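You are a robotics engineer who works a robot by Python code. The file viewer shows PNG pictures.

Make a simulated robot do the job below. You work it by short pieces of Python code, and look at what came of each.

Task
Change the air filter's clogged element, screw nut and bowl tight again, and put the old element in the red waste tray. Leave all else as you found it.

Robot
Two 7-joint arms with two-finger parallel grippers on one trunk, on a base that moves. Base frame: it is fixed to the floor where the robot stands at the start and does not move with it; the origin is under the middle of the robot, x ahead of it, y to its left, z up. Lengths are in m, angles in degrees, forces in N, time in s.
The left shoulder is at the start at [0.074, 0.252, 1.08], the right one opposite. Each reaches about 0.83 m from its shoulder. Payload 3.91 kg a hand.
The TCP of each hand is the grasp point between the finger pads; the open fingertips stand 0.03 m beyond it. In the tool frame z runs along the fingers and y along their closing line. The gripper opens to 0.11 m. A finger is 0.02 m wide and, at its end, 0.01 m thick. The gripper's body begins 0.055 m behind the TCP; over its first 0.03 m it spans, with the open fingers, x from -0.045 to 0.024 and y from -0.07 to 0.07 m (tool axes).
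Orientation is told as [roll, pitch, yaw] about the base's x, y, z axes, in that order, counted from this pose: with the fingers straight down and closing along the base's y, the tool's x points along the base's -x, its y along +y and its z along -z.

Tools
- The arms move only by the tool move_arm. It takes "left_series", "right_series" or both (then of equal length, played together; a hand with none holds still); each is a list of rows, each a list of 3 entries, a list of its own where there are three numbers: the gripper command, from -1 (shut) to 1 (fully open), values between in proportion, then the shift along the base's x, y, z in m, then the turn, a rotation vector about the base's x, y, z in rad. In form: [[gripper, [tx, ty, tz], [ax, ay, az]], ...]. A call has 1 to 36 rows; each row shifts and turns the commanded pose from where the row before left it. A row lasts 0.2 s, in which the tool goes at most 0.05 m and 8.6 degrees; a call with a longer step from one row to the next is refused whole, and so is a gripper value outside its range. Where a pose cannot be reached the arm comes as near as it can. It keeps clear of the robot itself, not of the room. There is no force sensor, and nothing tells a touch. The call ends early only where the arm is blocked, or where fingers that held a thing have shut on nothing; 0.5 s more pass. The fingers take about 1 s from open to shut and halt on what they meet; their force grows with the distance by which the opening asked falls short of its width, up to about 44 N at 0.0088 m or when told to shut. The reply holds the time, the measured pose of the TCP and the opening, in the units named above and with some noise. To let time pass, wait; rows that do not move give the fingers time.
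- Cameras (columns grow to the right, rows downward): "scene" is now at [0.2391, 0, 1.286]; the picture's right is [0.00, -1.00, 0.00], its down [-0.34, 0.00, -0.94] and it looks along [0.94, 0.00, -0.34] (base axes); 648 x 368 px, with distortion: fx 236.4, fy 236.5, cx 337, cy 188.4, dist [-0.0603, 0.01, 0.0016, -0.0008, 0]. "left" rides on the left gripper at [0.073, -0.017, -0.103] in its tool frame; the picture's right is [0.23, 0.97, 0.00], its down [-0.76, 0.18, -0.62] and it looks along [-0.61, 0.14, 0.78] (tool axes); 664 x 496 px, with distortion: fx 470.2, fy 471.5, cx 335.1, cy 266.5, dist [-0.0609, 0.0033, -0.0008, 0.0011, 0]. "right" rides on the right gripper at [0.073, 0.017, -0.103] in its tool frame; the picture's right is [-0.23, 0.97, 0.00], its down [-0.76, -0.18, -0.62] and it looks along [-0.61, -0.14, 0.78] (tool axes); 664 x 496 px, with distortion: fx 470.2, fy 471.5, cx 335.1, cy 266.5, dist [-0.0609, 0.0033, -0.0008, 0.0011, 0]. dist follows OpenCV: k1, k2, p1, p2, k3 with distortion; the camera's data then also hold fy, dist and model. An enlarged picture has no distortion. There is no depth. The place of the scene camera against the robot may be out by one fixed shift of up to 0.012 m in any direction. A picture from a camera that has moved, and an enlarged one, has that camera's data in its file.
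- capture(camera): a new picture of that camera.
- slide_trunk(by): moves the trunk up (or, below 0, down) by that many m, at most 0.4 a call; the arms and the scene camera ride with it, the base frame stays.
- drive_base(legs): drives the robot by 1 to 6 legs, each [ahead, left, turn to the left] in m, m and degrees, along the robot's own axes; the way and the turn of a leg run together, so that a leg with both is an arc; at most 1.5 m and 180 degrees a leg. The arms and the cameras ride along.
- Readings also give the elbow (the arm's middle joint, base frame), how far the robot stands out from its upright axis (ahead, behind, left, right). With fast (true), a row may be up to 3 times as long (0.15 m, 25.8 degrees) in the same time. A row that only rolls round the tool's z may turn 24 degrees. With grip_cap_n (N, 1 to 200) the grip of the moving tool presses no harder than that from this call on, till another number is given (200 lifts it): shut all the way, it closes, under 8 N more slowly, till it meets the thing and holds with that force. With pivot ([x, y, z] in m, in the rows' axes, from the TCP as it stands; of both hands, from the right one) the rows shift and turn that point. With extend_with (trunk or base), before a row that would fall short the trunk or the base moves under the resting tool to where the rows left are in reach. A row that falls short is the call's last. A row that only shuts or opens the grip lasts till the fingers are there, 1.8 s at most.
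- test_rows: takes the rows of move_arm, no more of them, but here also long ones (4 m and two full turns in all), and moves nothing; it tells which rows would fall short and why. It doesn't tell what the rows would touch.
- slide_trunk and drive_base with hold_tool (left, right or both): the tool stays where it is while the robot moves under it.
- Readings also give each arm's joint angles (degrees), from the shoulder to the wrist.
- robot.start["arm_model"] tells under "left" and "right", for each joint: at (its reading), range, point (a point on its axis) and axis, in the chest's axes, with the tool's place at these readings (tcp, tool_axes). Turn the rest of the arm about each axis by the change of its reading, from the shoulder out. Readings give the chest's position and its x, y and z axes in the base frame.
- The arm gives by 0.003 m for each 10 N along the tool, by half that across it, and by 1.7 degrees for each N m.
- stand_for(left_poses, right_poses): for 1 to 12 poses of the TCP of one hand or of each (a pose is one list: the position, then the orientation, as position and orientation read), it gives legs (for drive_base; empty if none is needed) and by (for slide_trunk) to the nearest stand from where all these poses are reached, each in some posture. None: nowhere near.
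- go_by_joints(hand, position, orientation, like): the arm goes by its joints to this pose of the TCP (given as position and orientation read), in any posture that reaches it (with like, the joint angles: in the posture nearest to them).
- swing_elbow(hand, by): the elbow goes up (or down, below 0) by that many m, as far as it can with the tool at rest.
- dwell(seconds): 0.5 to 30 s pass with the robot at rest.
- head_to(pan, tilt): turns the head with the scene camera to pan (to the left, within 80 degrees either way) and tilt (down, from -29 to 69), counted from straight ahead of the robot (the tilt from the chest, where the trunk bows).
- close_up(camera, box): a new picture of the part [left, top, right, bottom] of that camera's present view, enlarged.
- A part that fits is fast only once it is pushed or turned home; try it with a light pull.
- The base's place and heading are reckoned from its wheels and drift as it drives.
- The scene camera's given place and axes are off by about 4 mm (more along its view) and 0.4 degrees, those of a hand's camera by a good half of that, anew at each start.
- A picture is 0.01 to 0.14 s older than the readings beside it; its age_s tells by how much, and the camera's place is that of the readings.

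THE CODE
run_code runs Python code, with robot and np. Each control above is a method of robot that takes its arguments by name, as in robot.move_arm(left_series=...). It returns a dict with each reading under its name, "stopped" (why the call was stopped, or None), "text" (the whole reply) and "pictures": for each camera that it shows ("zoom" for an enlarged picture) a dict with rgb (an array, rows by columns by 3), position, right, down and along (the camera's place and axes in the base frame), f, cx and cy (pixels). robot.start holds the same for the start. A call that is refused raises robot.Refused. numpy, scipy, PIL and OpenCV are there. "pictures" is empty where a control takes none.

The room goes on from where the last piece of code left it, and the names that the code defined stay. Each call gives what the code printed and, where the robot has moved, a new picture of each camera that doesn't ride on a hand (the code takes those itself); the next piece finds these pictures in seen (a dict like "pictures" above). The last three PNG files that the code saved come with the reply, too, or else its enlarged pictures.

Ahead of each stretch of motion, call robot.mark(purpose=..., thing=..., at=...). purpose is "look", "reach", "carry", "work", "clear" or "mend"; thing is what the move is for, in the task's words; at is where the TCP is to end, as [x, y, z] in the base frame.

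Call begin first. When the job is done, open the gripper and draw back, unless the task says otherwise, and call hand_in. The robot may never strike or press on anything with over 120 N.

Request:
begin()

```text
The code runs in /workdir/runs/start0.
t: 0.0
left_position: [0.4392, 0.1548, 1.1757]
left_orientation: [0.0, 0.1, 0.1]
left_grip_width: 0.1099
left_joint angles: [156.7, 33.7, -86.6, 95.9, -56.8, 108.6, -111.3]
left_elbow: [0.3147, 0.4122, 1.2539]
right_position: [0.3273, -0.1651, 1.1722]
right_orientation: [0.0, 0.0, 0.0]
right_grip_width: 0.1103
right_joint angles: [146.9, 37.8, -63.0, 116.4, -48.9, 115.1, -86.6]
right_elbow: [0.3181, -0.4329, 1.2125]
trunk travel left (down, up): [-0.344, 0.17]
robot x, y, heading: [-0.0013, -0.0019, 0.1]
stands out: [0.487, 0.308, 0.479, 0.509]
chest position: [0.058, 0.0007, 1.0909]
chest axes: [[0.8561, 0.0, -0.5169], [0.0, 1.0, 0.0], [0.5169, 0.0, 0.8561]]
head pan, tilt: [0.0, 20.1]
at 0 s; pictures: scene
```

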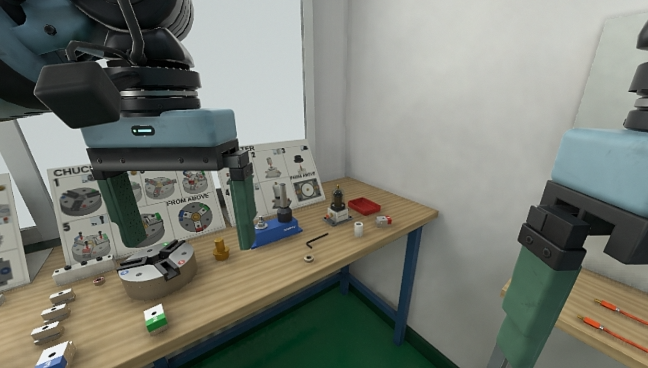

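```python
import numpy as np, cv2
from PIL import Image
print({k:(v if k not in('pictures',) else None) for k,v in robot.start.items()})
p=robot.start['pictures']['scene']; print({k:v for k,v in p.items() if k!='rgb'})
r=robot.close_up(camera='scene',box=[300,165,420,255])
print({k:v for k,v in r['pictures']['zoom'].items() if k!='rgb'}, r['pictures']['zoom']['rgb'].shape)
r2=robot.close_up(camera='scene',box=[230,130,350,220])
```

```text
{'stopped': None, 'text': 't: 0.0\nleft_position: [0.4392, 0.1548, 1.1757]\nleft_orientation: [0.0, 0.1, 0.1]\nleft_grip_width: 0.1099\nleft_joint angles: [156.7, 33.7, -86.6, 95.9, -56.8, 108.6, -111.3]\nleft_elbow: [0.3147, 0.4122, 1.2539]\nright_position: [0.3273, -0.1651, 1.1722]\nright_orientation: [0.0, 0.0, 0.0]\nright_grip_width: 0.1103\nright_joint angles: [146.9, 37.8, -63.0, 116.4, -48.9, 115.1, -86.6]\nright_elbow: [0.3181, -0.4329, 1.2125]\ntrunk travel left (down, up): [-0.344, 0.17]\nrobot x, y, heading: [-0.0013, -0.0019, 0.1]\nstands out: [0.487, 0.308, 0.479, 0.509]\nchest position: [0.058, 0.0007, 1.0909]\nchest axes: [[0.8561, 0.0, -0.5169], [0.0, 1.0, 0.0], [0.5169, 0.0, 0.8561]]\nhead pan, tilt: [0.0, 20.1]', 't': 0.0, 'left_position': [0.4392, 0.1548, 1.1757], 'left_orientation': [0.0, 0.1, 0.1], 'left_grip_width': 0.1099, 'left_joint angles': [156.7, 33.7, -86.6, 95.9, -56.8, 108.6, -111.3], 'left_elbow': [0.3147, 0.4122, 1.2539], 'right_position': [0.3273, -0.1651, 1.1722], 'right_orientation': [0.0, 0.0, 0.0], 'right_grip_width': 0.1103, 'right_joint angles': [146.9, 37.8, -63.0, 116.4, -48.9, 115.1, -86.6], 'right_elbow': [0.3181, -0.4329, 1.2125], 'trunk travel left (down, up)': [-0.344, 0.17], 'robot x, y, heading': [-0.0013, -0.0019, 0.1], 'stands out': [0.487, 0.308, 0.479, 0.509], 'chest position': [0.058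, 0.0007, 1.0909], 'chest axes': [[0.8561, 0.0, -0.5169], [0.0, 1.0, 0.0], [0.5169, 0.0, 0.8561]], 'head pan, tilt': [0.0, 20.1], 'pictures': None, 'arm_model': {'left': {'at': [156.69, 33.7, -86.63, 95.87, -56.78, 108.57, -111.32], 'range': [[-66.0, 170.0], [-23.0, 147.0], [-147.0, 147.0], [2.0, 144.0], [-164.0, 164.0], [-115.0, 115.0], [-172.0, 172.0]], 'point': [[0.02, 0.182, 0.0], [0.02, 0.252, 0.0], [0.0529, 0.3074, 0.0763], [0.1345, 0.4117, 0.2702], [0.1577, 0.3389, 0.339], [0.185, 0.1545, 0.4332], [0.2134, 0.1545, 0.3861]], 'axis': [[0.0, -1.0, 0.0], [-0.9184, 0.0, 0.3957], [-0.3292, -0.5548, -0.7641], [0.9297, -0.049, -0.365], [-0.1306, 0.8829, -0.451], [0.7974, 0.3638, 0.4814], [-0.5168, 0.0002, 0.8561]], 'slides': [False, False, False, False, False, False, False], 'tcp': [0.2832, 0.1545, 0.2706], 'tool_axes': [[-0.8561, -0.0002, -0.5168], [-0.0001, 1.0, -0.0003], [0.5168, -0.0002, -0.8561]]}, 'right': {'at': [146.93, 37.78, -63.03, 116.43, -48.86, 115.15, -86.64], 'range': [[-66.0, 170.0], [-23.0, 147.0], [-147.0, 147.0], [2.0, 144.0], [-164.0, 164.0], [-115.0, 115.0], [-172.0, 172.0]], 'point': [[0.02, -0.182, 0.0], [0.02, -0.252, 0.0], [0.0631, -0.3132, 0.0661], [0.1611, -0.4347, 0.2416], [0.1454, -0.353, 0.3019], [0.09, -0.1643, 0.3722], [0.1184, -0.1642, 0.3251]], 'axis': [[0.0, -1.0, 0.0], [0.838, 0.0, -0.5456], [0.4313, -0.6126, 0.6624], [-0.8985, -0.3585, 0.2534], [-0.2656, 0.9034, 0.3366], [-0.8544, -0.0588, -0.5163], [0.5172, 0.0005, -0.8559]], 'slides': [False, False, False, False, False, False, False], 'tcp': [0.1882, -0.1642, 0.2096], 'tool_axes': [[-0.8559, -0.0002, -0.5172], [-0.0004, 1.0, 0.0003], [0.5172, 0.0005, -0.8559]]}}}
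{'position': array([0.2391, 0.    , 1.286 ]), 'right': array([ 0., -1.,  0.]), 'down': array([-0.3438,  0.    , -0.9391]), 'along': array([ 0.9391,  0.    , -0.3438]), 'f': 236.4, 'cx': 337.0, 'cy': 188.4, 'fy': 236.5, 'dist': array([-0.0603,  0.01  ,  0.0016, -0.0008,  0.    ]), 'model': 'radial', 'age_s': 0.109}
{'position': array([0.2391, 0.    , 1.286 ]), 'right': array([ 0., -1.,  0.]), 'down': array([-0.3438,  0.    , -0.9391]), 'along': array([ 0.9391,  0.    , -0.3438]), 'f': 966.9, 'cx': 227.9, 'cy': 96.6, 'age_s': 0.109} (372, 648, 3)
at 0 s; pictures: 002_zoom.png, 003_zoom.png
```

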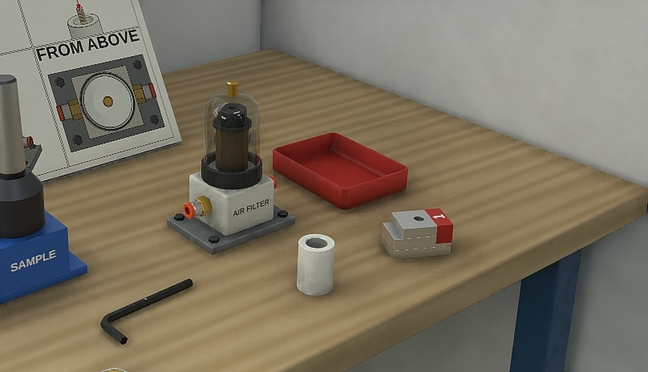

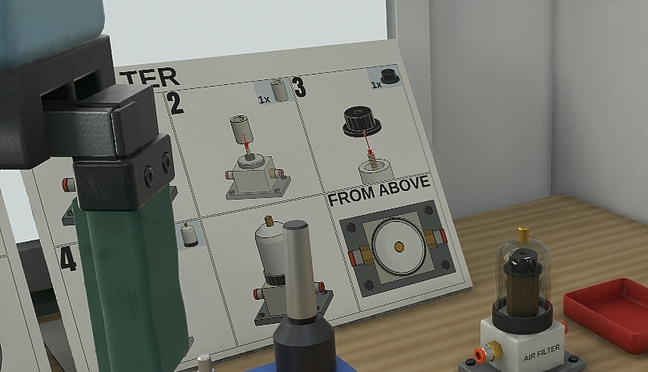

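```python
def ray(p,u,v):
    fx=p['f']; fy=p.get('fy',fx)
    if 'dist' in p and p['dist'] is not None:
        K=np.array([[fx,0,p['cx']],[0,fy,p['cy']],[0,0,1.]])
        x,y=cv2.undistortPoints(np.array([[[u,v]]],float),K,np.array(p['dist'],float))[0,0]
    else:
        x=(u-p['cx'])/fx; y=(v-p['cy'])/fy
    d=np.array(p['along'])+x*np.array(p['right'])+y*np.array(p['down'])
    return np.array(p['position'],float),d/np.linalg.norm(d)
def onz(p,u,v,z):
    o,d=ray(p,u,v); return o+d*(z-o[2])/d[2]
def proj(p,X):
    X=np.atleast_2d(np.array(X,float))-np.array(p['position'])
    c=np.stack([X@np.array(p['right']),X@np.array(p['down']),X@np.array(p['along'])],1)
    fx=p['f']; fy=p.get('fy',fx)
    K=np.array([[fx,0,p['cx']],[0,fy,p['cy']],[0,0,1.]])
    D=np.array(p['dist'],float) if p.get('dist') is not None else np.zeros(5)
    return cv2.projectPoints(c,np.zeros(3),np.zeros(3),K,D)[0].reshape(-1,2)
def tri(obs):
    A=np.zeros((3,3));b=np.zeros(3)
    for p,u,v in obs:
        o,d=ray(p,u,v);M=np.eye(3)-np.outer(d,d);A+=M;b+=M@o
    X=np.linalg.solve(A,b)
    return X,[np.round(proj(p,X)[0]-[u,v],1) for p,u,v in obs]
def save(rgb,name,s=1):
    im=Image.fromarray(np.ascontiguousarray(rgb).astype(np.uint8))
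    if s!=1: im=im.resize((int(im.width*s),int(im.height*s)),Image.LANCZOS)
    im.save(name)
np.set_printoptions(precision=4,suppress=True)
p0=robot.start['pictures']['scene']
z0=r['pictures']['zoom']
save(p0['rgb'],'s0.png',2.5)
print(onz(p0,400,343,0), onz(p0,345,294,0))
for z in (0.7,0.75,0.8,0.85): print(z,onz(p0,440,211,z),onz(p0,345,177,z),onz(p0,338,220,z),onz(p0,130,352,z))
r3=robot.close_up(camera='scene',box=[315,178,400,242])
```

```text
[ 1.1743 -0.3623  0.    ] [ 1.5533 -0.0576  0.    ]
0.7 [ 1.4614 -0.5954  0.7   ] [ 2.1152 -0.0665  0.7   ] [ 1.3543 -0.0053  0.7   ] [0.6284 0.5282 0.7   ]
0.75 [ 1.3571 -0.5446  0.75  ] [ 1.9551 -0.0608  0.75  ] [ 1.2591 -0.0049  0.75  ] [0.5952 0.4831 0.75  ]
0.8 [ 1.2528 -0.4938  0.8   ] [ 1.795  -0.0551  0.8   ] [ 1.164  -0.0044  0.8   ] [0.562 0.438 0.8  ]
0.85 [ 1.1485 -0.443   0.85  ] [ 1.635  -0.0495  0.85  ] [ 1.0688 -0.0039  0.85  ] [0.5287 0.393  0.85  ]
at 0 s; pictures: s0.png
```

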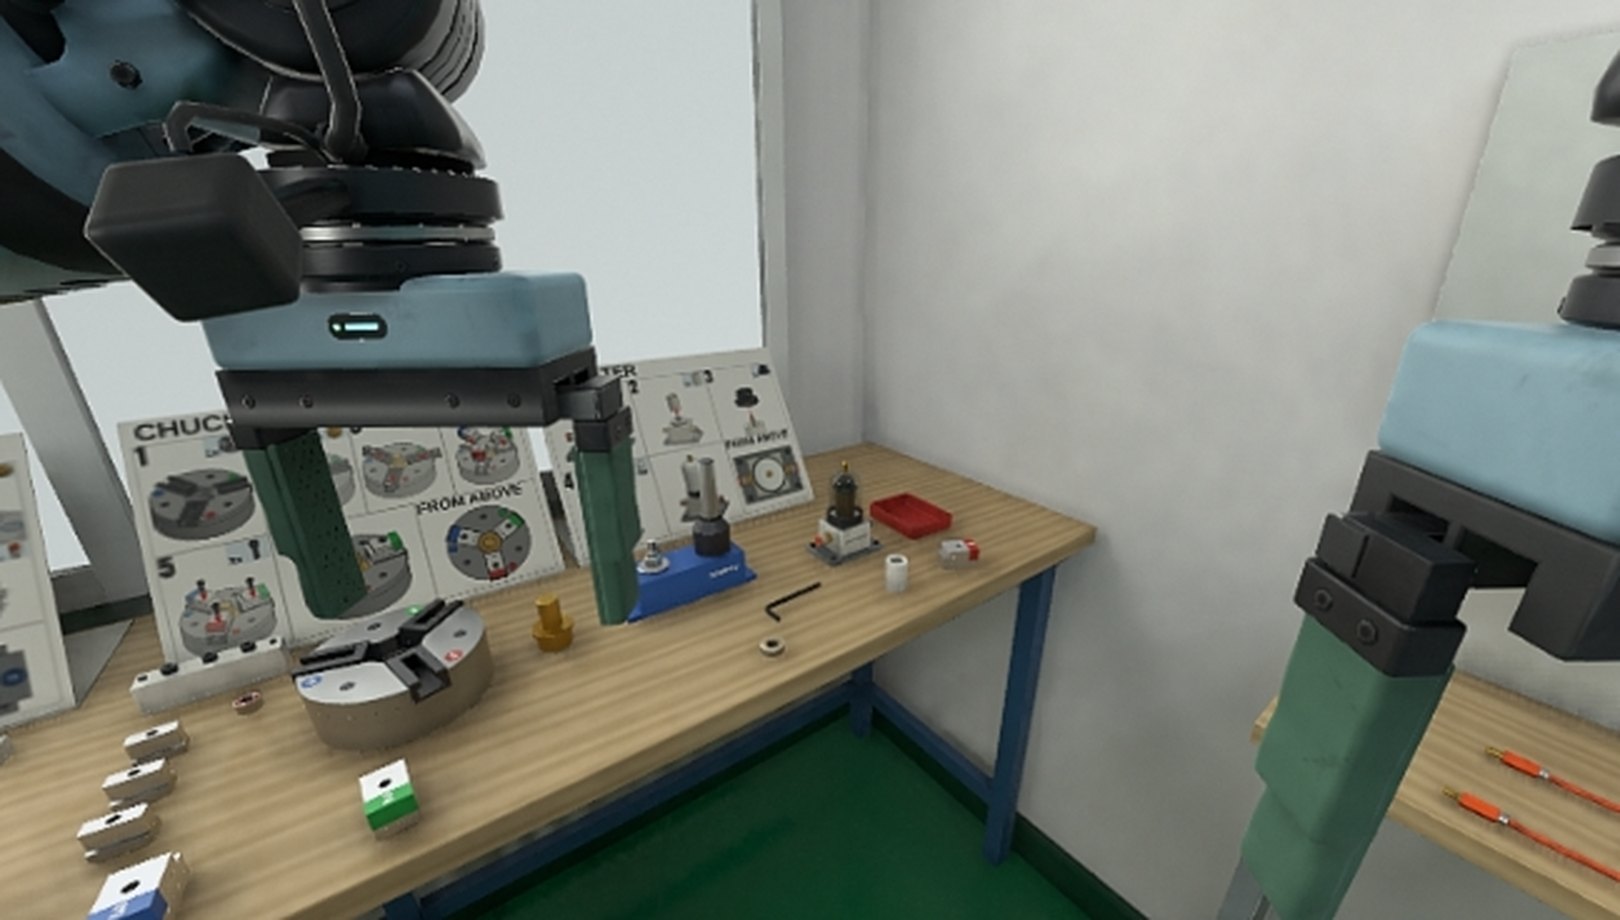

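```python
b=onz(p0,398,345.5,0); print(b)
for z in (0.8,0.82,0.84,0.86,0.88,0.9): print(z,onz(p0,417,229,z))
for z in (0.86,0.88,0.9):
    print(z,'FR',onz(p0,438,211,z),'BR',onz(p0,347,177,z),'front',onz(p0,160,350,z),'filter',onz(p0,338,220,z),'t2',onz(p0,502,288,z),onz(p0,647,364,z),onz(p0,584,270,z))
print('wall',onz(p0,408,346,0),onz(p0,440,367,0))
a=robot.capture(camera='left');b=robot.capture(camera='right')
save(a['pictures']['left']['rgb'],'l.png');save(b['pictures']['right']['rgb'],'r.png')
save(r3['pictures']['zoom']['rgb'],'z.png',2)
```

```text
[ 1.1593 -0.3472  0.    ]
0.8 [ 1.0837 -0.3278  0.8   ]
0.82 [ 1.0489 -0.3144  0.82  ]
0.84 [ 1.0141 -0.3009  0.84  ]
0.86 [ 0.9794 -0.2874  0.86  ]
0.88 [ 0.9446 -0.2739  0.88  ]
0.9 [ 0.9099 -0.2604  0.9   ]
0.86 FR [ 1.1277 -0.4242  0.86  ] BR [ 1.603  -0.0604  0.86  ] front [0.5284 0.3298 0.86  ] filter [ 1.0498 -0.0039  0.86  ] t2 [ 0.685  -0.4103  0.86  ] [ 0.4936 -0.5562  0.86  ] [ 0.7425 -0.6925  0.86  ]
0.88 FR [ 1.086  -0.4043  0.88  ] BR [ 1.5389 -0.0576  0.88  ] front [0.5148 0.3144 0.88  ] filter [ 1.0117 -0.0037  0.88  ] t2 [ 0.6641 -0.3911  0.88  ] [ 0.4816 -0.5301  0.88  ] [ 0.7188 -0.66    0.88  ]
0.9 FR [ 1.0443 -0.3844  0.9   ] BR [ 1.4749 -0.0547  0.9   ] front [0.5012 0.2989 0.9   ] filter [ 0.9737 -0.0035  0.9   ] t2 [ 0.6432 -0.3718  0.9   ] [ 0.4697 -0.504   0.9   ] [ 0.6952 -0.6275  0.9   ]
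wall [ 1.1551 -0.4035  0.    ] [ 1.0339 -0.5408  0.    ]
at 0 s; pictures: l.png, r.png, z.png
```

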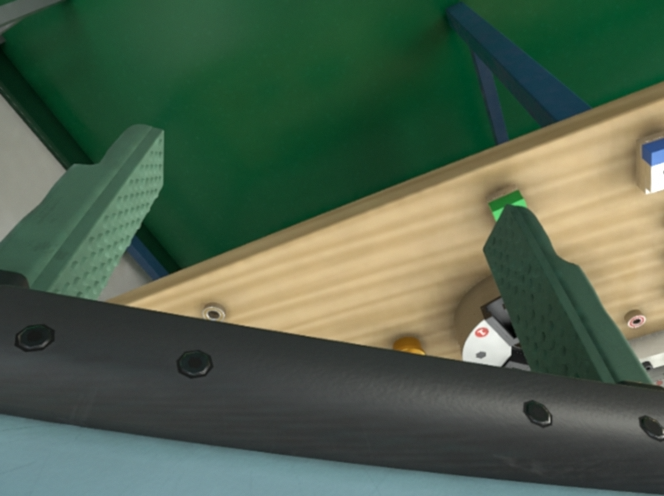

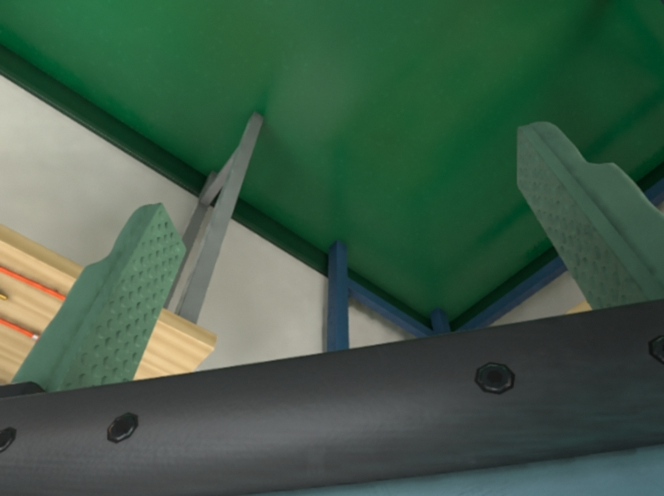

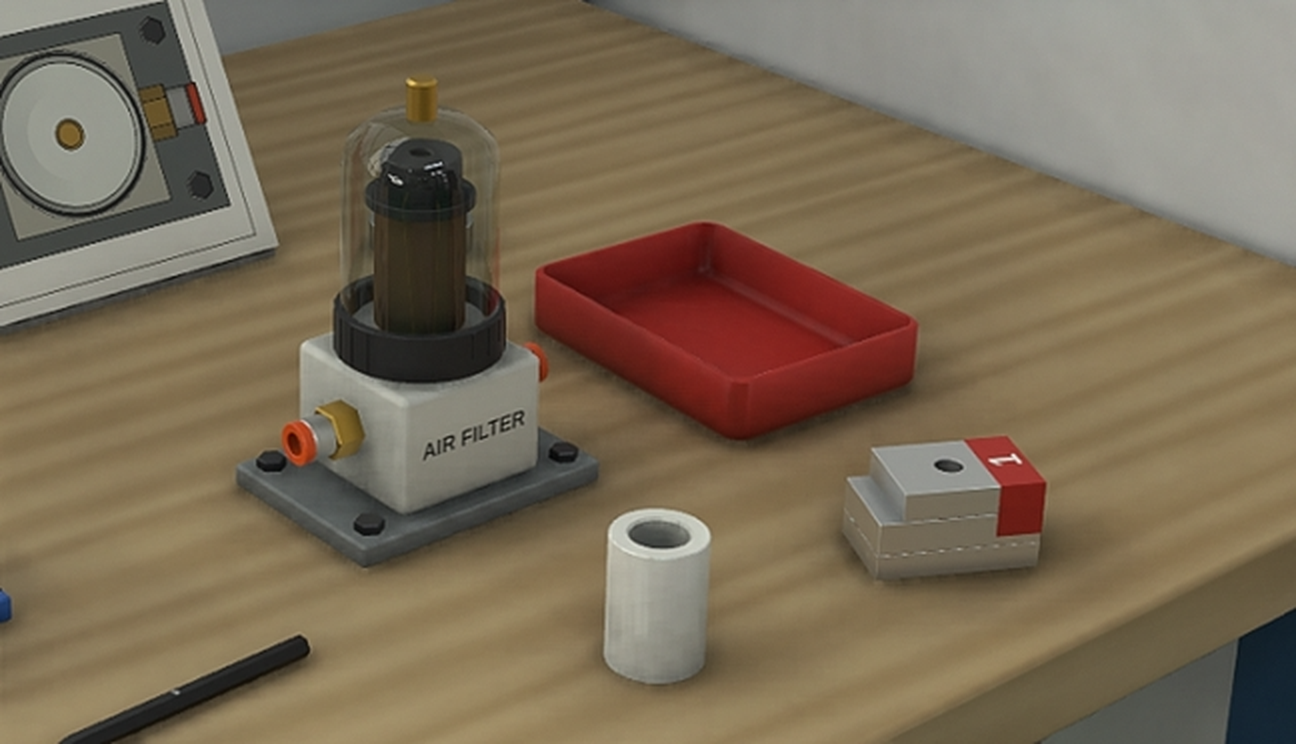

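```python
pl=a['pictures']['left'];pr=b['pictures']['right']
print(tri([(p0,308.6,258),(pl,214,313)]))
print(tri([(p0,98.8,279.5),(pl,637,320)]))
print(tri([(p0,181.5,262),(pl,482,332)]))
print('t2 corner',tri([(p0,502,288),(pr,214,346)]))
print('t2 leg',onz(pr,258,114,0),onz(pr,213,174,0),'bench leg',onz(pr,338,242,0),onz(pl,455,8,0))
print('wall',onz(pr,0,45,0),onz(pr,300,240,0))
for z in (0.75,0.78,0.8):
    print(z,'FR',onz(p0,438,211,z),'BR',onz(p0,347,177,z),'front',onz(p0,160,350,z),'filter',onz(p0,338,220,z),'t2',onz(p0,502,288,z),onz(p0,647,364,z),onz(p0,584,270,z))
```

```text
(array([0.7936, 0.0826, 0.87  ]), [array([-0.9,  1.3]), array([-2.5,  2.7])])
(array([0.6535, 0.5572, 0.9089]), [array([-0.9,  0.2]), array([-1.6,  0.4])])
(array([0.6891, 0.3715, 0.9342]), [array([-1.5,  0.8]), array([-2.8,  1.7])])
t2 corner (array([ 0.6818, -0.4117,  0.8555]), [array([0.8, 2.4]), array([1., 4.])])
t2 leg [ 0.6678 -0.4618 -0.    ] [ 0.8115 -0.6539  0.    ] bench leg [ 1.1428 -0.3428  0.    ] [ 0.5052  0.4736 -0.    ]
wall [ 0.3238 -1.0625  0.    ] [ 1.106  -0.4639  0.    ]
0.75 FR [ 1.3572 -0.5338  0.75  ] BR [ 1.9551 -0.076   0.75  ] front [0.6031 0.415  0.75  ] filter [ 1.2591 -0.0049  0.75  ] t2 [ 0.8002 -0.5163  0.75  ] [ 0.5593 -0.6998  0.75  ] [ 0.8724 -0.8714  0.75  ]
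0.78 FR [ 1.2946 -0.5039  0.78  ] BR [ 1.8591 -0.0717  0.78  ] front [0.5827 0.3918 0.78  ] filter [ 1.202  -0.0046  0.78  ] t2 [ 0.7688 -0.4874  0.78  ] [ 0.5413 -0.6606  0.78  ] [ 0.837  -0.8226  0.78  ]
0.8 FR [ 1.2529 -0.484   0.8   ] BR [ 1.7951 -0.0689  0.8   ] front [0.5691 0.3763 0.8   ] filter [ 1.164  -0.0044  0.8   ] t2 [ 0.7478 -0.4681  0.8   ] [ 0.5294 -0.6345  0.8   ] [ 0.8133 -0.7901  0.8   ]
at 0 s; pictures: none, as the robot has not moved
```

```python
robot.mark(purpose='look',thing='floor on the way to the air filter',at=[0.33,-0.165,1.17])
h=robot.head_to(pan=0,tilt=56)
print(h['text'])
p1=robot.capture(camera='scene')['pictures']['scene']
print({k:v for k,v in p1.items() if k!='rgb'})
save(p1['rgb'],'s1.png',2)
```

```text
t: 1.1
left_position: [0.4392, 0.1547, 1.1757]
left_orientation: [0.0, 0.1, 0.1]
left_grip_width: 0.1099
left_joint angles: [156.7, 33.7, -86.6, 95.9, -56.8, 108.6, -111.3]
left_elbow: [0.3147, 0.4122, 1.2539]
right_position: [0.3274, -0.1651, 1.1722]
right_orientation: [0.0, 0.0, 0.0]
right_grip_width: 0.1103
right_joint angles: [146.9, 37.8, -63.0, 116.4, -48.9, 115.1, -86.6]
right_elbow: [0.3181, -0.4329, 1.2125]
trunk travel left (down, up): [-0.344, 0.17]
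robot x, y, heading: [-0.0013, -0.0019, 0.1]
stands out: [0.487, 0.308, 0.479, 0.509]
chest position: [0.058, 0.0007, 1.0909]
chest axes: [[0.8561, 0.0, -0.5169], [0.0, 1.0, 0.0], [0.5169, 0.0, 0.8561]]
head pan, tilt: [0.0, 26.9]
cut short: leg 1
{'position': array([0.2369, 0.    , 1.2736]), 'right': array([ 0., -1.,  0.]), 'down': array([-0.4526,  0.    , -0.8917]), 'along': array([ 0.8917,  0.    , -0.4526]), 'f': 236.4, 'cx': 337.0, 'cy': 188.4, 'fy': 236.5, 'dist': array([-0.0603,  0.01  ,  0.0016, -0.0008,  0.    ]), 'model': 'radial', 'age_s': 0.123}
at 1 s; pictures: scene, s1.png
```

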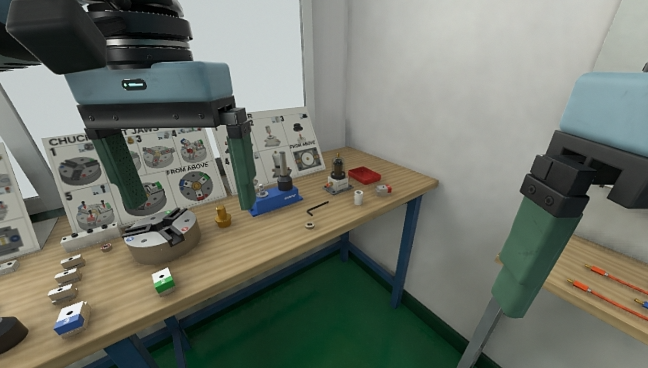

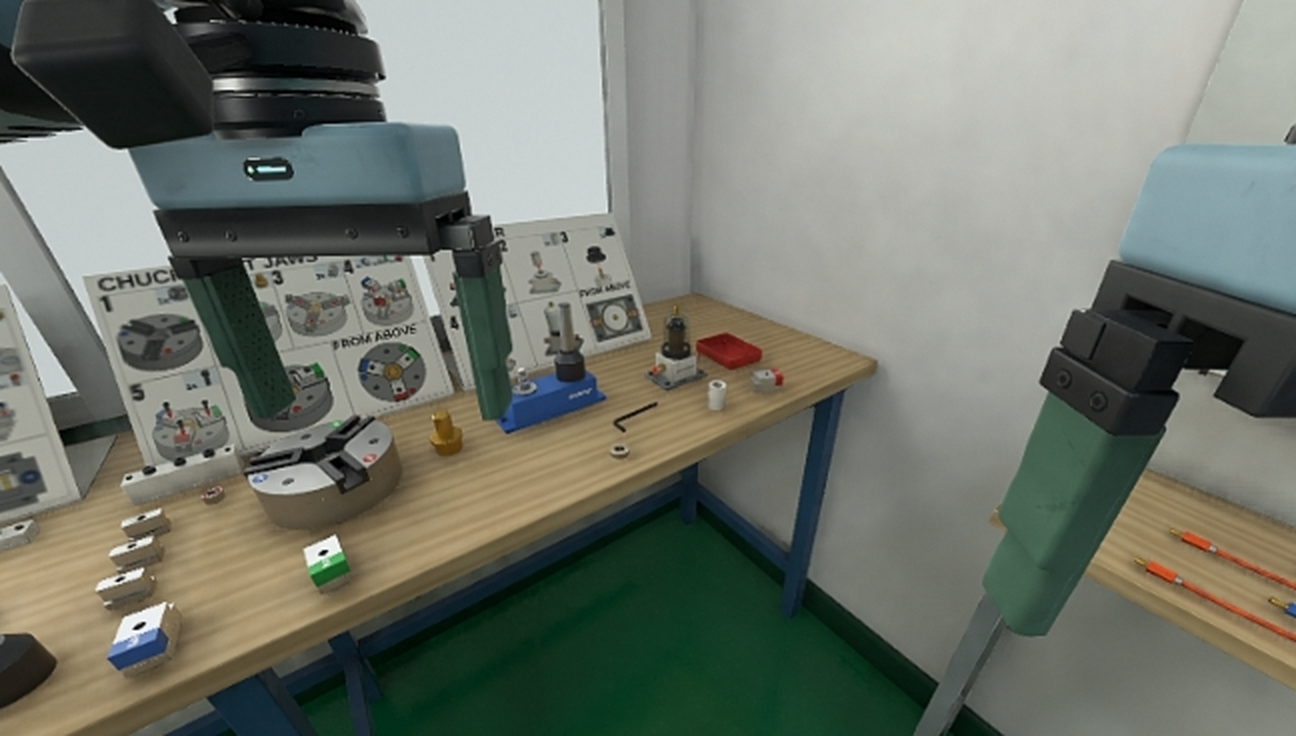

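```python
print(h['stopped'])
from scipy.spatial.transform import Rotation as Rot
AM=robot.start['arm_model']
F=[1.05,-0.004]
for nm,(u,v) in dict(new=(358.5,235),tray=(365,208),jaw=(384,224),key=(328,234),sample=(284,228),signR=(325,200)).items():
    print(nm,onz(p0,u,v,0.86))
s=robot.stand_for(right_poses=[[1.05,0,0.96,0,0,0],[1.05,0,1.08,0,0,0],[1.2,-0.12,0.9,0,0,0],[0.94,-0.07,0.89,0,0,0]])
print(s['text'])
s=robot.stand_for(left_poses=[[1.05,0,0.96,0,0,0],[1.05,0,1.08,0,0,0],[1.05,0,1.08,0,0,90],[1.05,0,1.0,0,0,180]],right_poses=[[1.05,0,0.96,0,0,0],[1.05,0,1.08,0,0,0],[1.2,-0.12,0.9,0,0,0],[0.94,-0.07,0.89,0,0,0]])
print(s['text'])
```

```text
None
new [ 0.9404 -0.0734  0.86  ]
tray [ 1.159  -0.1198  0.86  ]
jaw [ 1.0174 -0.1751  0.86  ]
key [0.9471 0.0309 0.86  ]
sample [0.9877 0.1911 0.86  ]
signR [1.2468 0.0555 0.86  ]
legs: [[0.6, 0.0, 0.0], [0.0, 0.0, 15.0]]
by: 0.0
legs: [[0.6, -0.075, 0.0], [0.0, 0.0, 15.0]]
by: 0.0
at 1 s; pictures: scene
```

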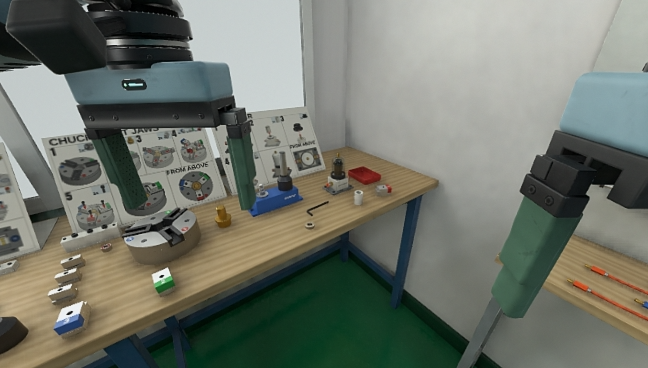

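```python
robot.mark(purpose='reach',thing='air filter',at=[0.949,0.155,1.176])
d=robot.drive_base(legs=[[0.51,0,0]])
print(d['text'])
p2=robot.capture(camera='scene')['pictures']['scene']
print({k:v for k,v in p2.items() if k!='rgb'})
pl2=robot.capture(camera='left')['pictures']['left'];pr2=robot.capture(camera='right')['pictures']['right']
save(p2['rgb'],'s.png',2);save(pl2['rgb'],'l.png');save(pr2['rgb'],'r.png')
```

```text
t: 3.9
left_position: [0.958, 0.152, 1.1752]
left_orientation: [0.0, 0.2, 0.1]
left_grip_width: 0.1099
left_joint angles: [156.7, 33.7, -86.6, 95.8, -56.8, 108.6, -111.3]
left_elbow: [0.8273, 0.4116, 1.2521]
right_position: [0.8459, -0.1649, 1.1723]
right_orientation: [0.0, 0.1, 0.0]
right_grip_width: 0.1103
right_joint angles: [146.9, 37.8, -63.0, 116.4, -48.8, 115.2, -86.6]
right_elbow: [0.837, -0.4315, 1.2119]
trunk travel left (down, up): [-0.344, 0.17]
robot x, y, heading: [0.5172, -0.0015, -0.2]
stands out: [0.49, 0.306, 0.479, 0.509]
chest position: [0.5751, -0.0006, 1.0897]
chest axes: [[0.8552, -0.0007, -0.5183], [0.0008, 1.0, 0.0], [0.5183, -0.0004, 0.8552]]
head pan, tilt: [0.0, 26.9]
{'position': array([ 0.7559, -0.0012,  1.2732]), 'right': array([-0.0008, -1.    ,  0.    ]), 'down': array([-0.4546,  0.0004, -0.8907]), 'along': array([ 0.8907, -0.0007, -0.4546]), 'f': 236.4, 'cx': 337.0, 'cy': 188.4, 'fy': 236.5, 'dist': array([-0.0603,  0.01  ,  0.0016, -0.0008,  0.    ]), 'model': 'radial', 'age_s': 0.121}
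at 4 s; pictures: scene, s.png, l.png, r.png
```

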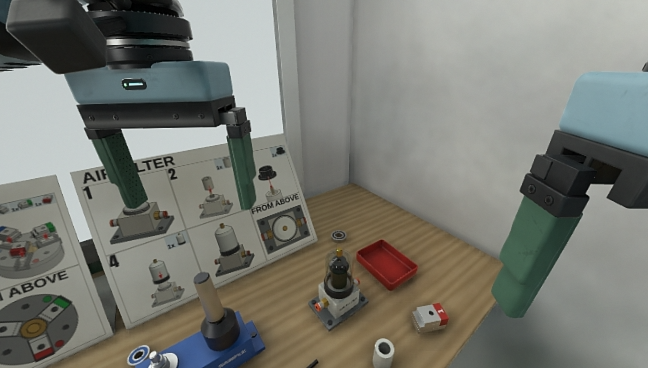

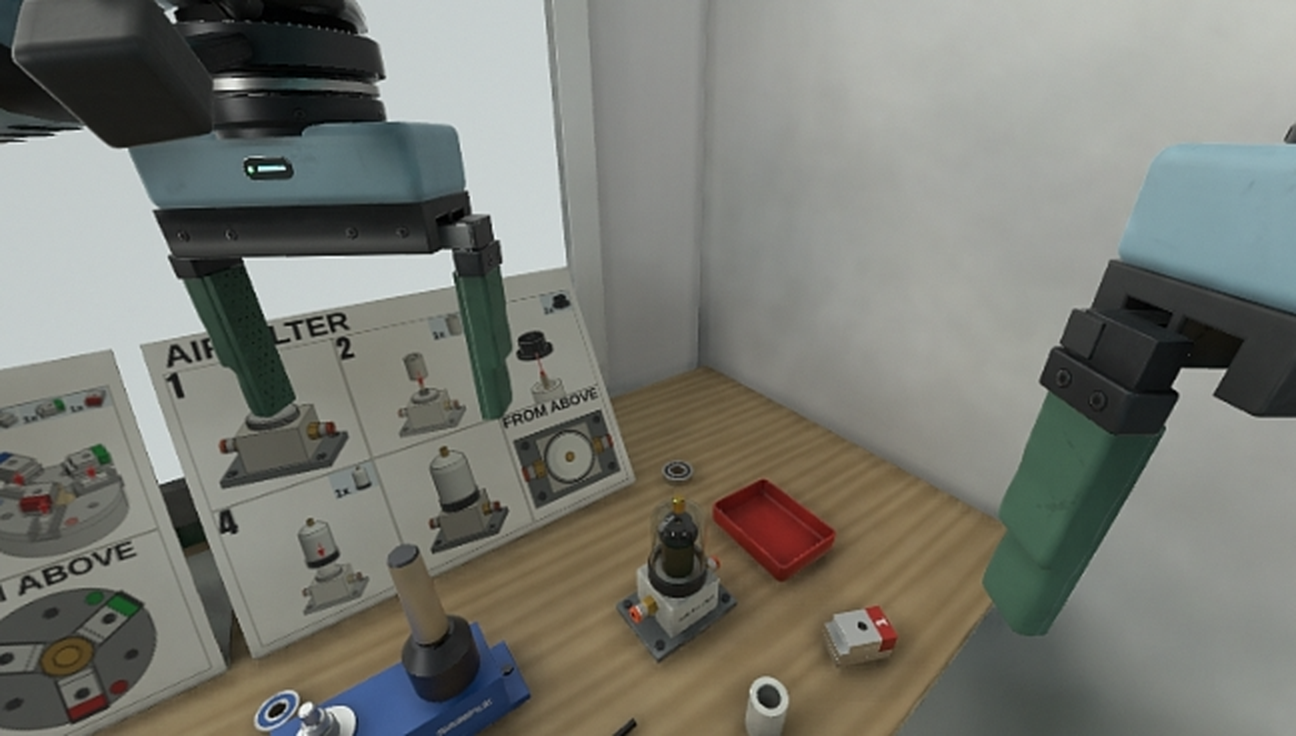

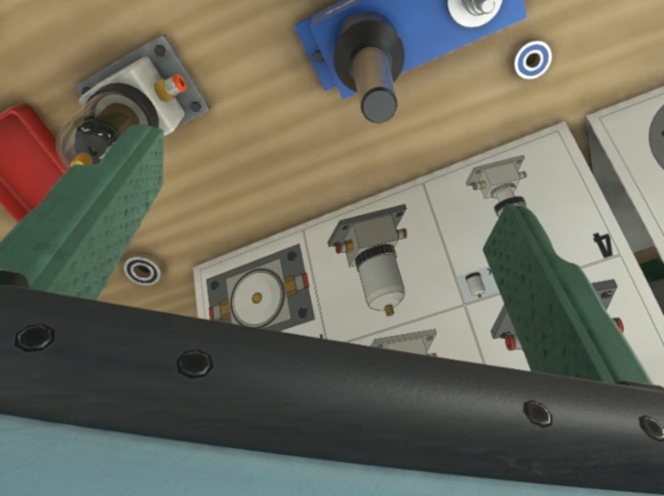

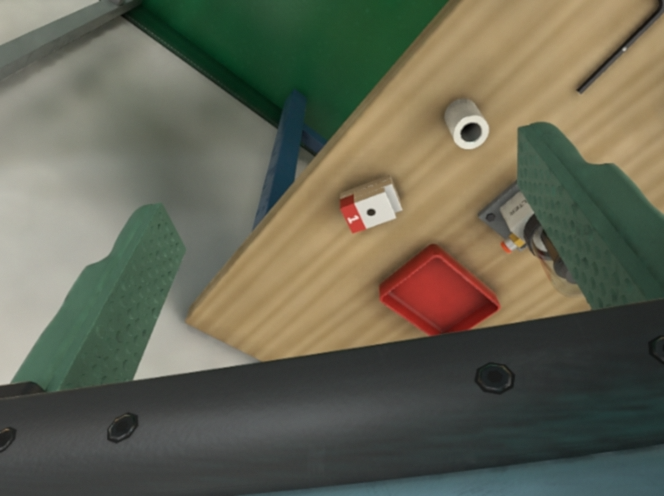

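```python
def zoom(cam,u,v,k=5):
    W,H=(648,368) if cam=='scene' else (664,496)
    w,h=W/k,H/k
    l=int(round(min(max(u-w/2,0),W-w)));t=int(round(min(max(v-h/2,0),H-h)))
    return robot.close_up(camera=cam,box=[l,t,min(W,int(l+w)),min(H,int(t+h))])['pictures']['zoom']
zs=zoom('scene',338,289,4); zl=zoom('left',135,105,3); zc=zoom('scene',200,235,2)
save(zs['rgb'],'a.png',2.5);save(zl['rgb'],'b.png',2);save(zc['rgb'],'c.png',2)
```

```text
at 4 s; pictures: a.png, b.png, c.png
```

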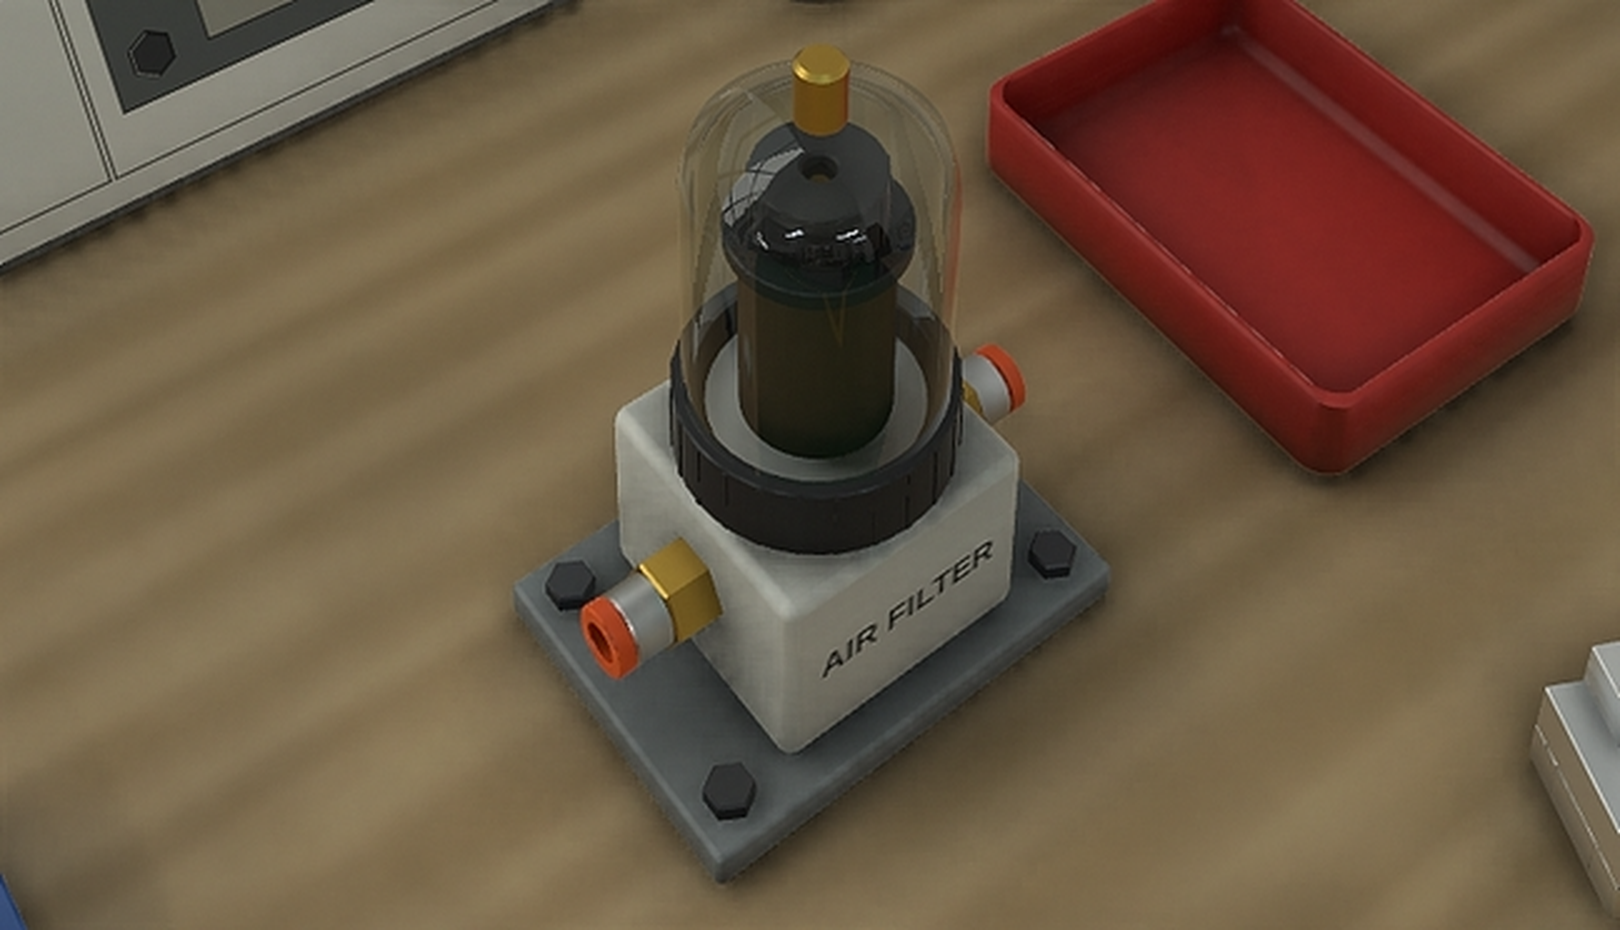

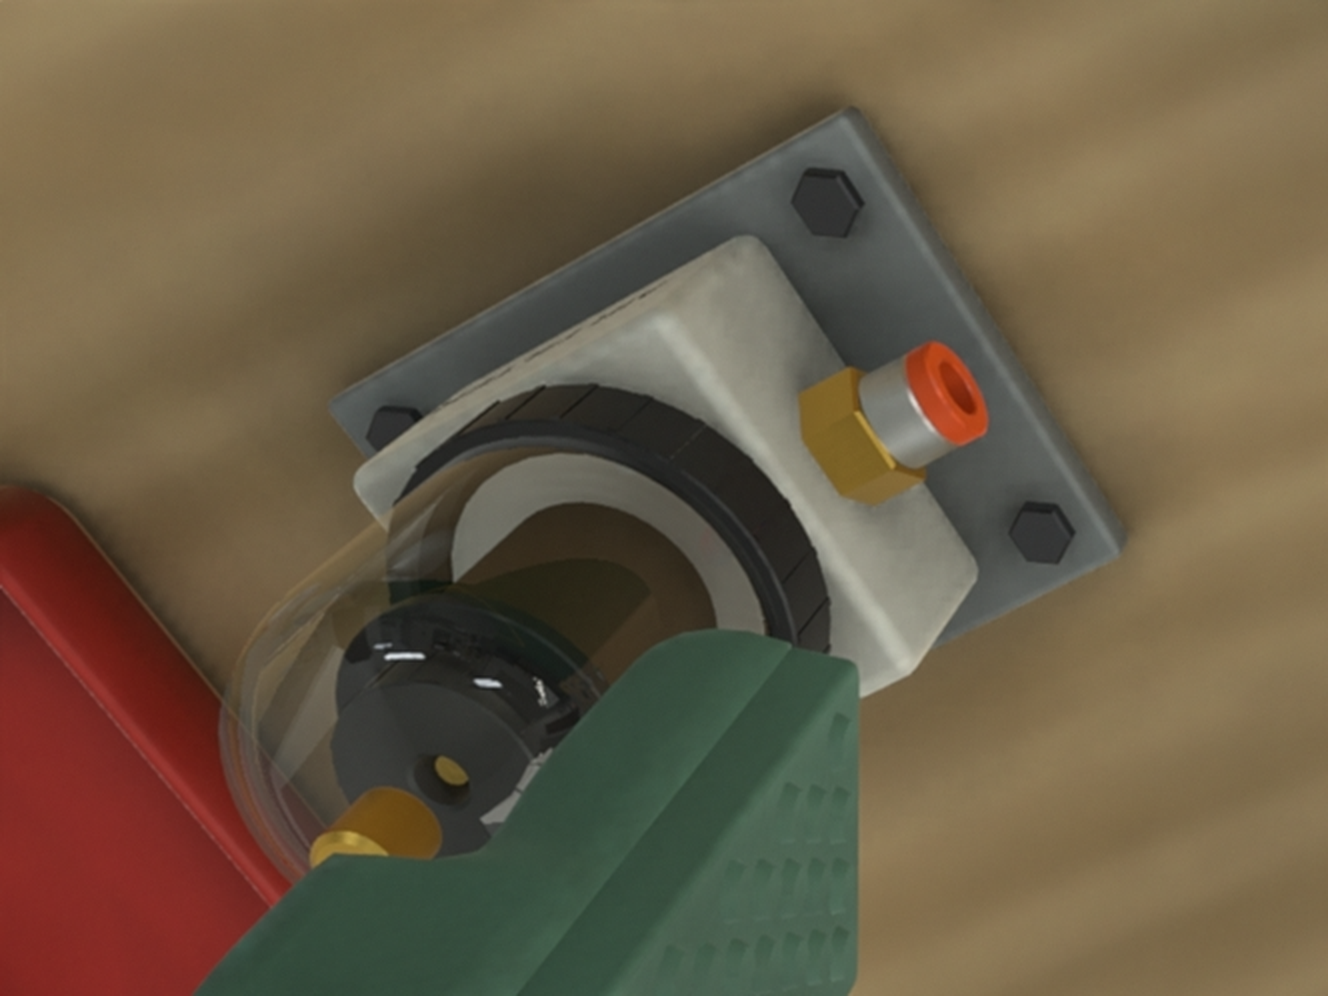

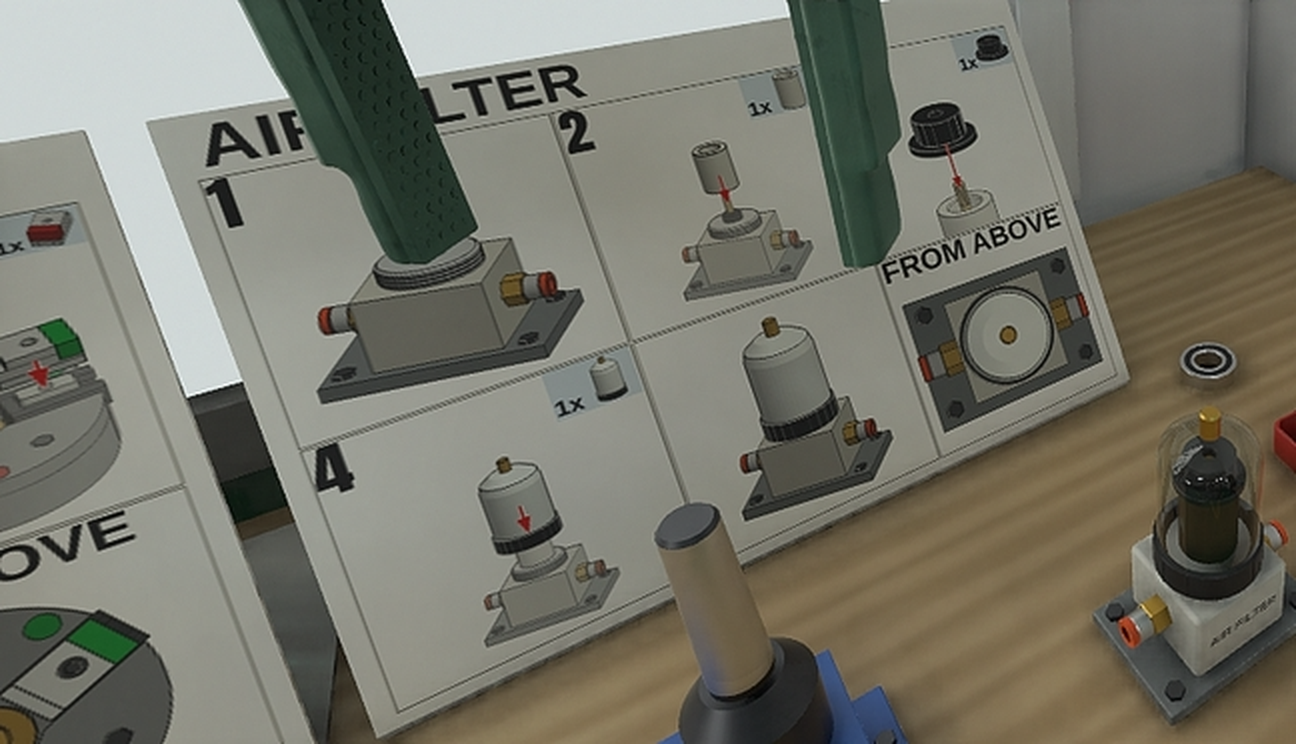

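```python
def o(p,x,y,s): return (p,(x+.5)/s-.5,(y+.5)/s-.5)
print('A',tri([o(zs,728,788,2.5),o(zl,825,203,2)]))
print('B',tri([o(zs,570,581,2.5),o(zl,1040,534,2)]))
print('nut hole',tri([o(zs,818,167,2.5),o(zl,441,778,2)]))
z3=r3['pictures']['zoom']
print('A',tri([o(zs,728,788,2.5),o(z3,369,521,2)]))
print('top',tri([o(zs,821,61,2.5),o(z3,421,80,2)]))
zr=zoom('right',480,175,3); ze=zoom('scene',384,340,6); zc=zoom('scene',240,190,6)
save(zr['rgb'],'a.png',2);save(ze['rgb'],'b.png',2);save(zc['rgb'],'c.png',2)
```

```text
A (array([1.0157, 0.014 , 0.8692]), [array([-5.7,  7.2]), array([-10.4,   7.7])])
B (array([1.0572, 0.0464, 0.8701]), [array([-5.7,  6.7]), array([-10.2,   7.5])])
nut hole (array([ 1.0624, -0.0024,  0.9733]), [array([-5.5,  7.7]), array([-13.6,  10.2])])
A (array([1.0247, 0.0124, 0.8606]), [array([-1.3, -0. ]), array([0.9, 0. ])])
top (array([ 1.0692, -0.0046,  0.9961]), [array([-1.8,  0. ]), array([ 1.2, -0. ])])
at 4 s; pictures: a.png, b.png, c.png
```

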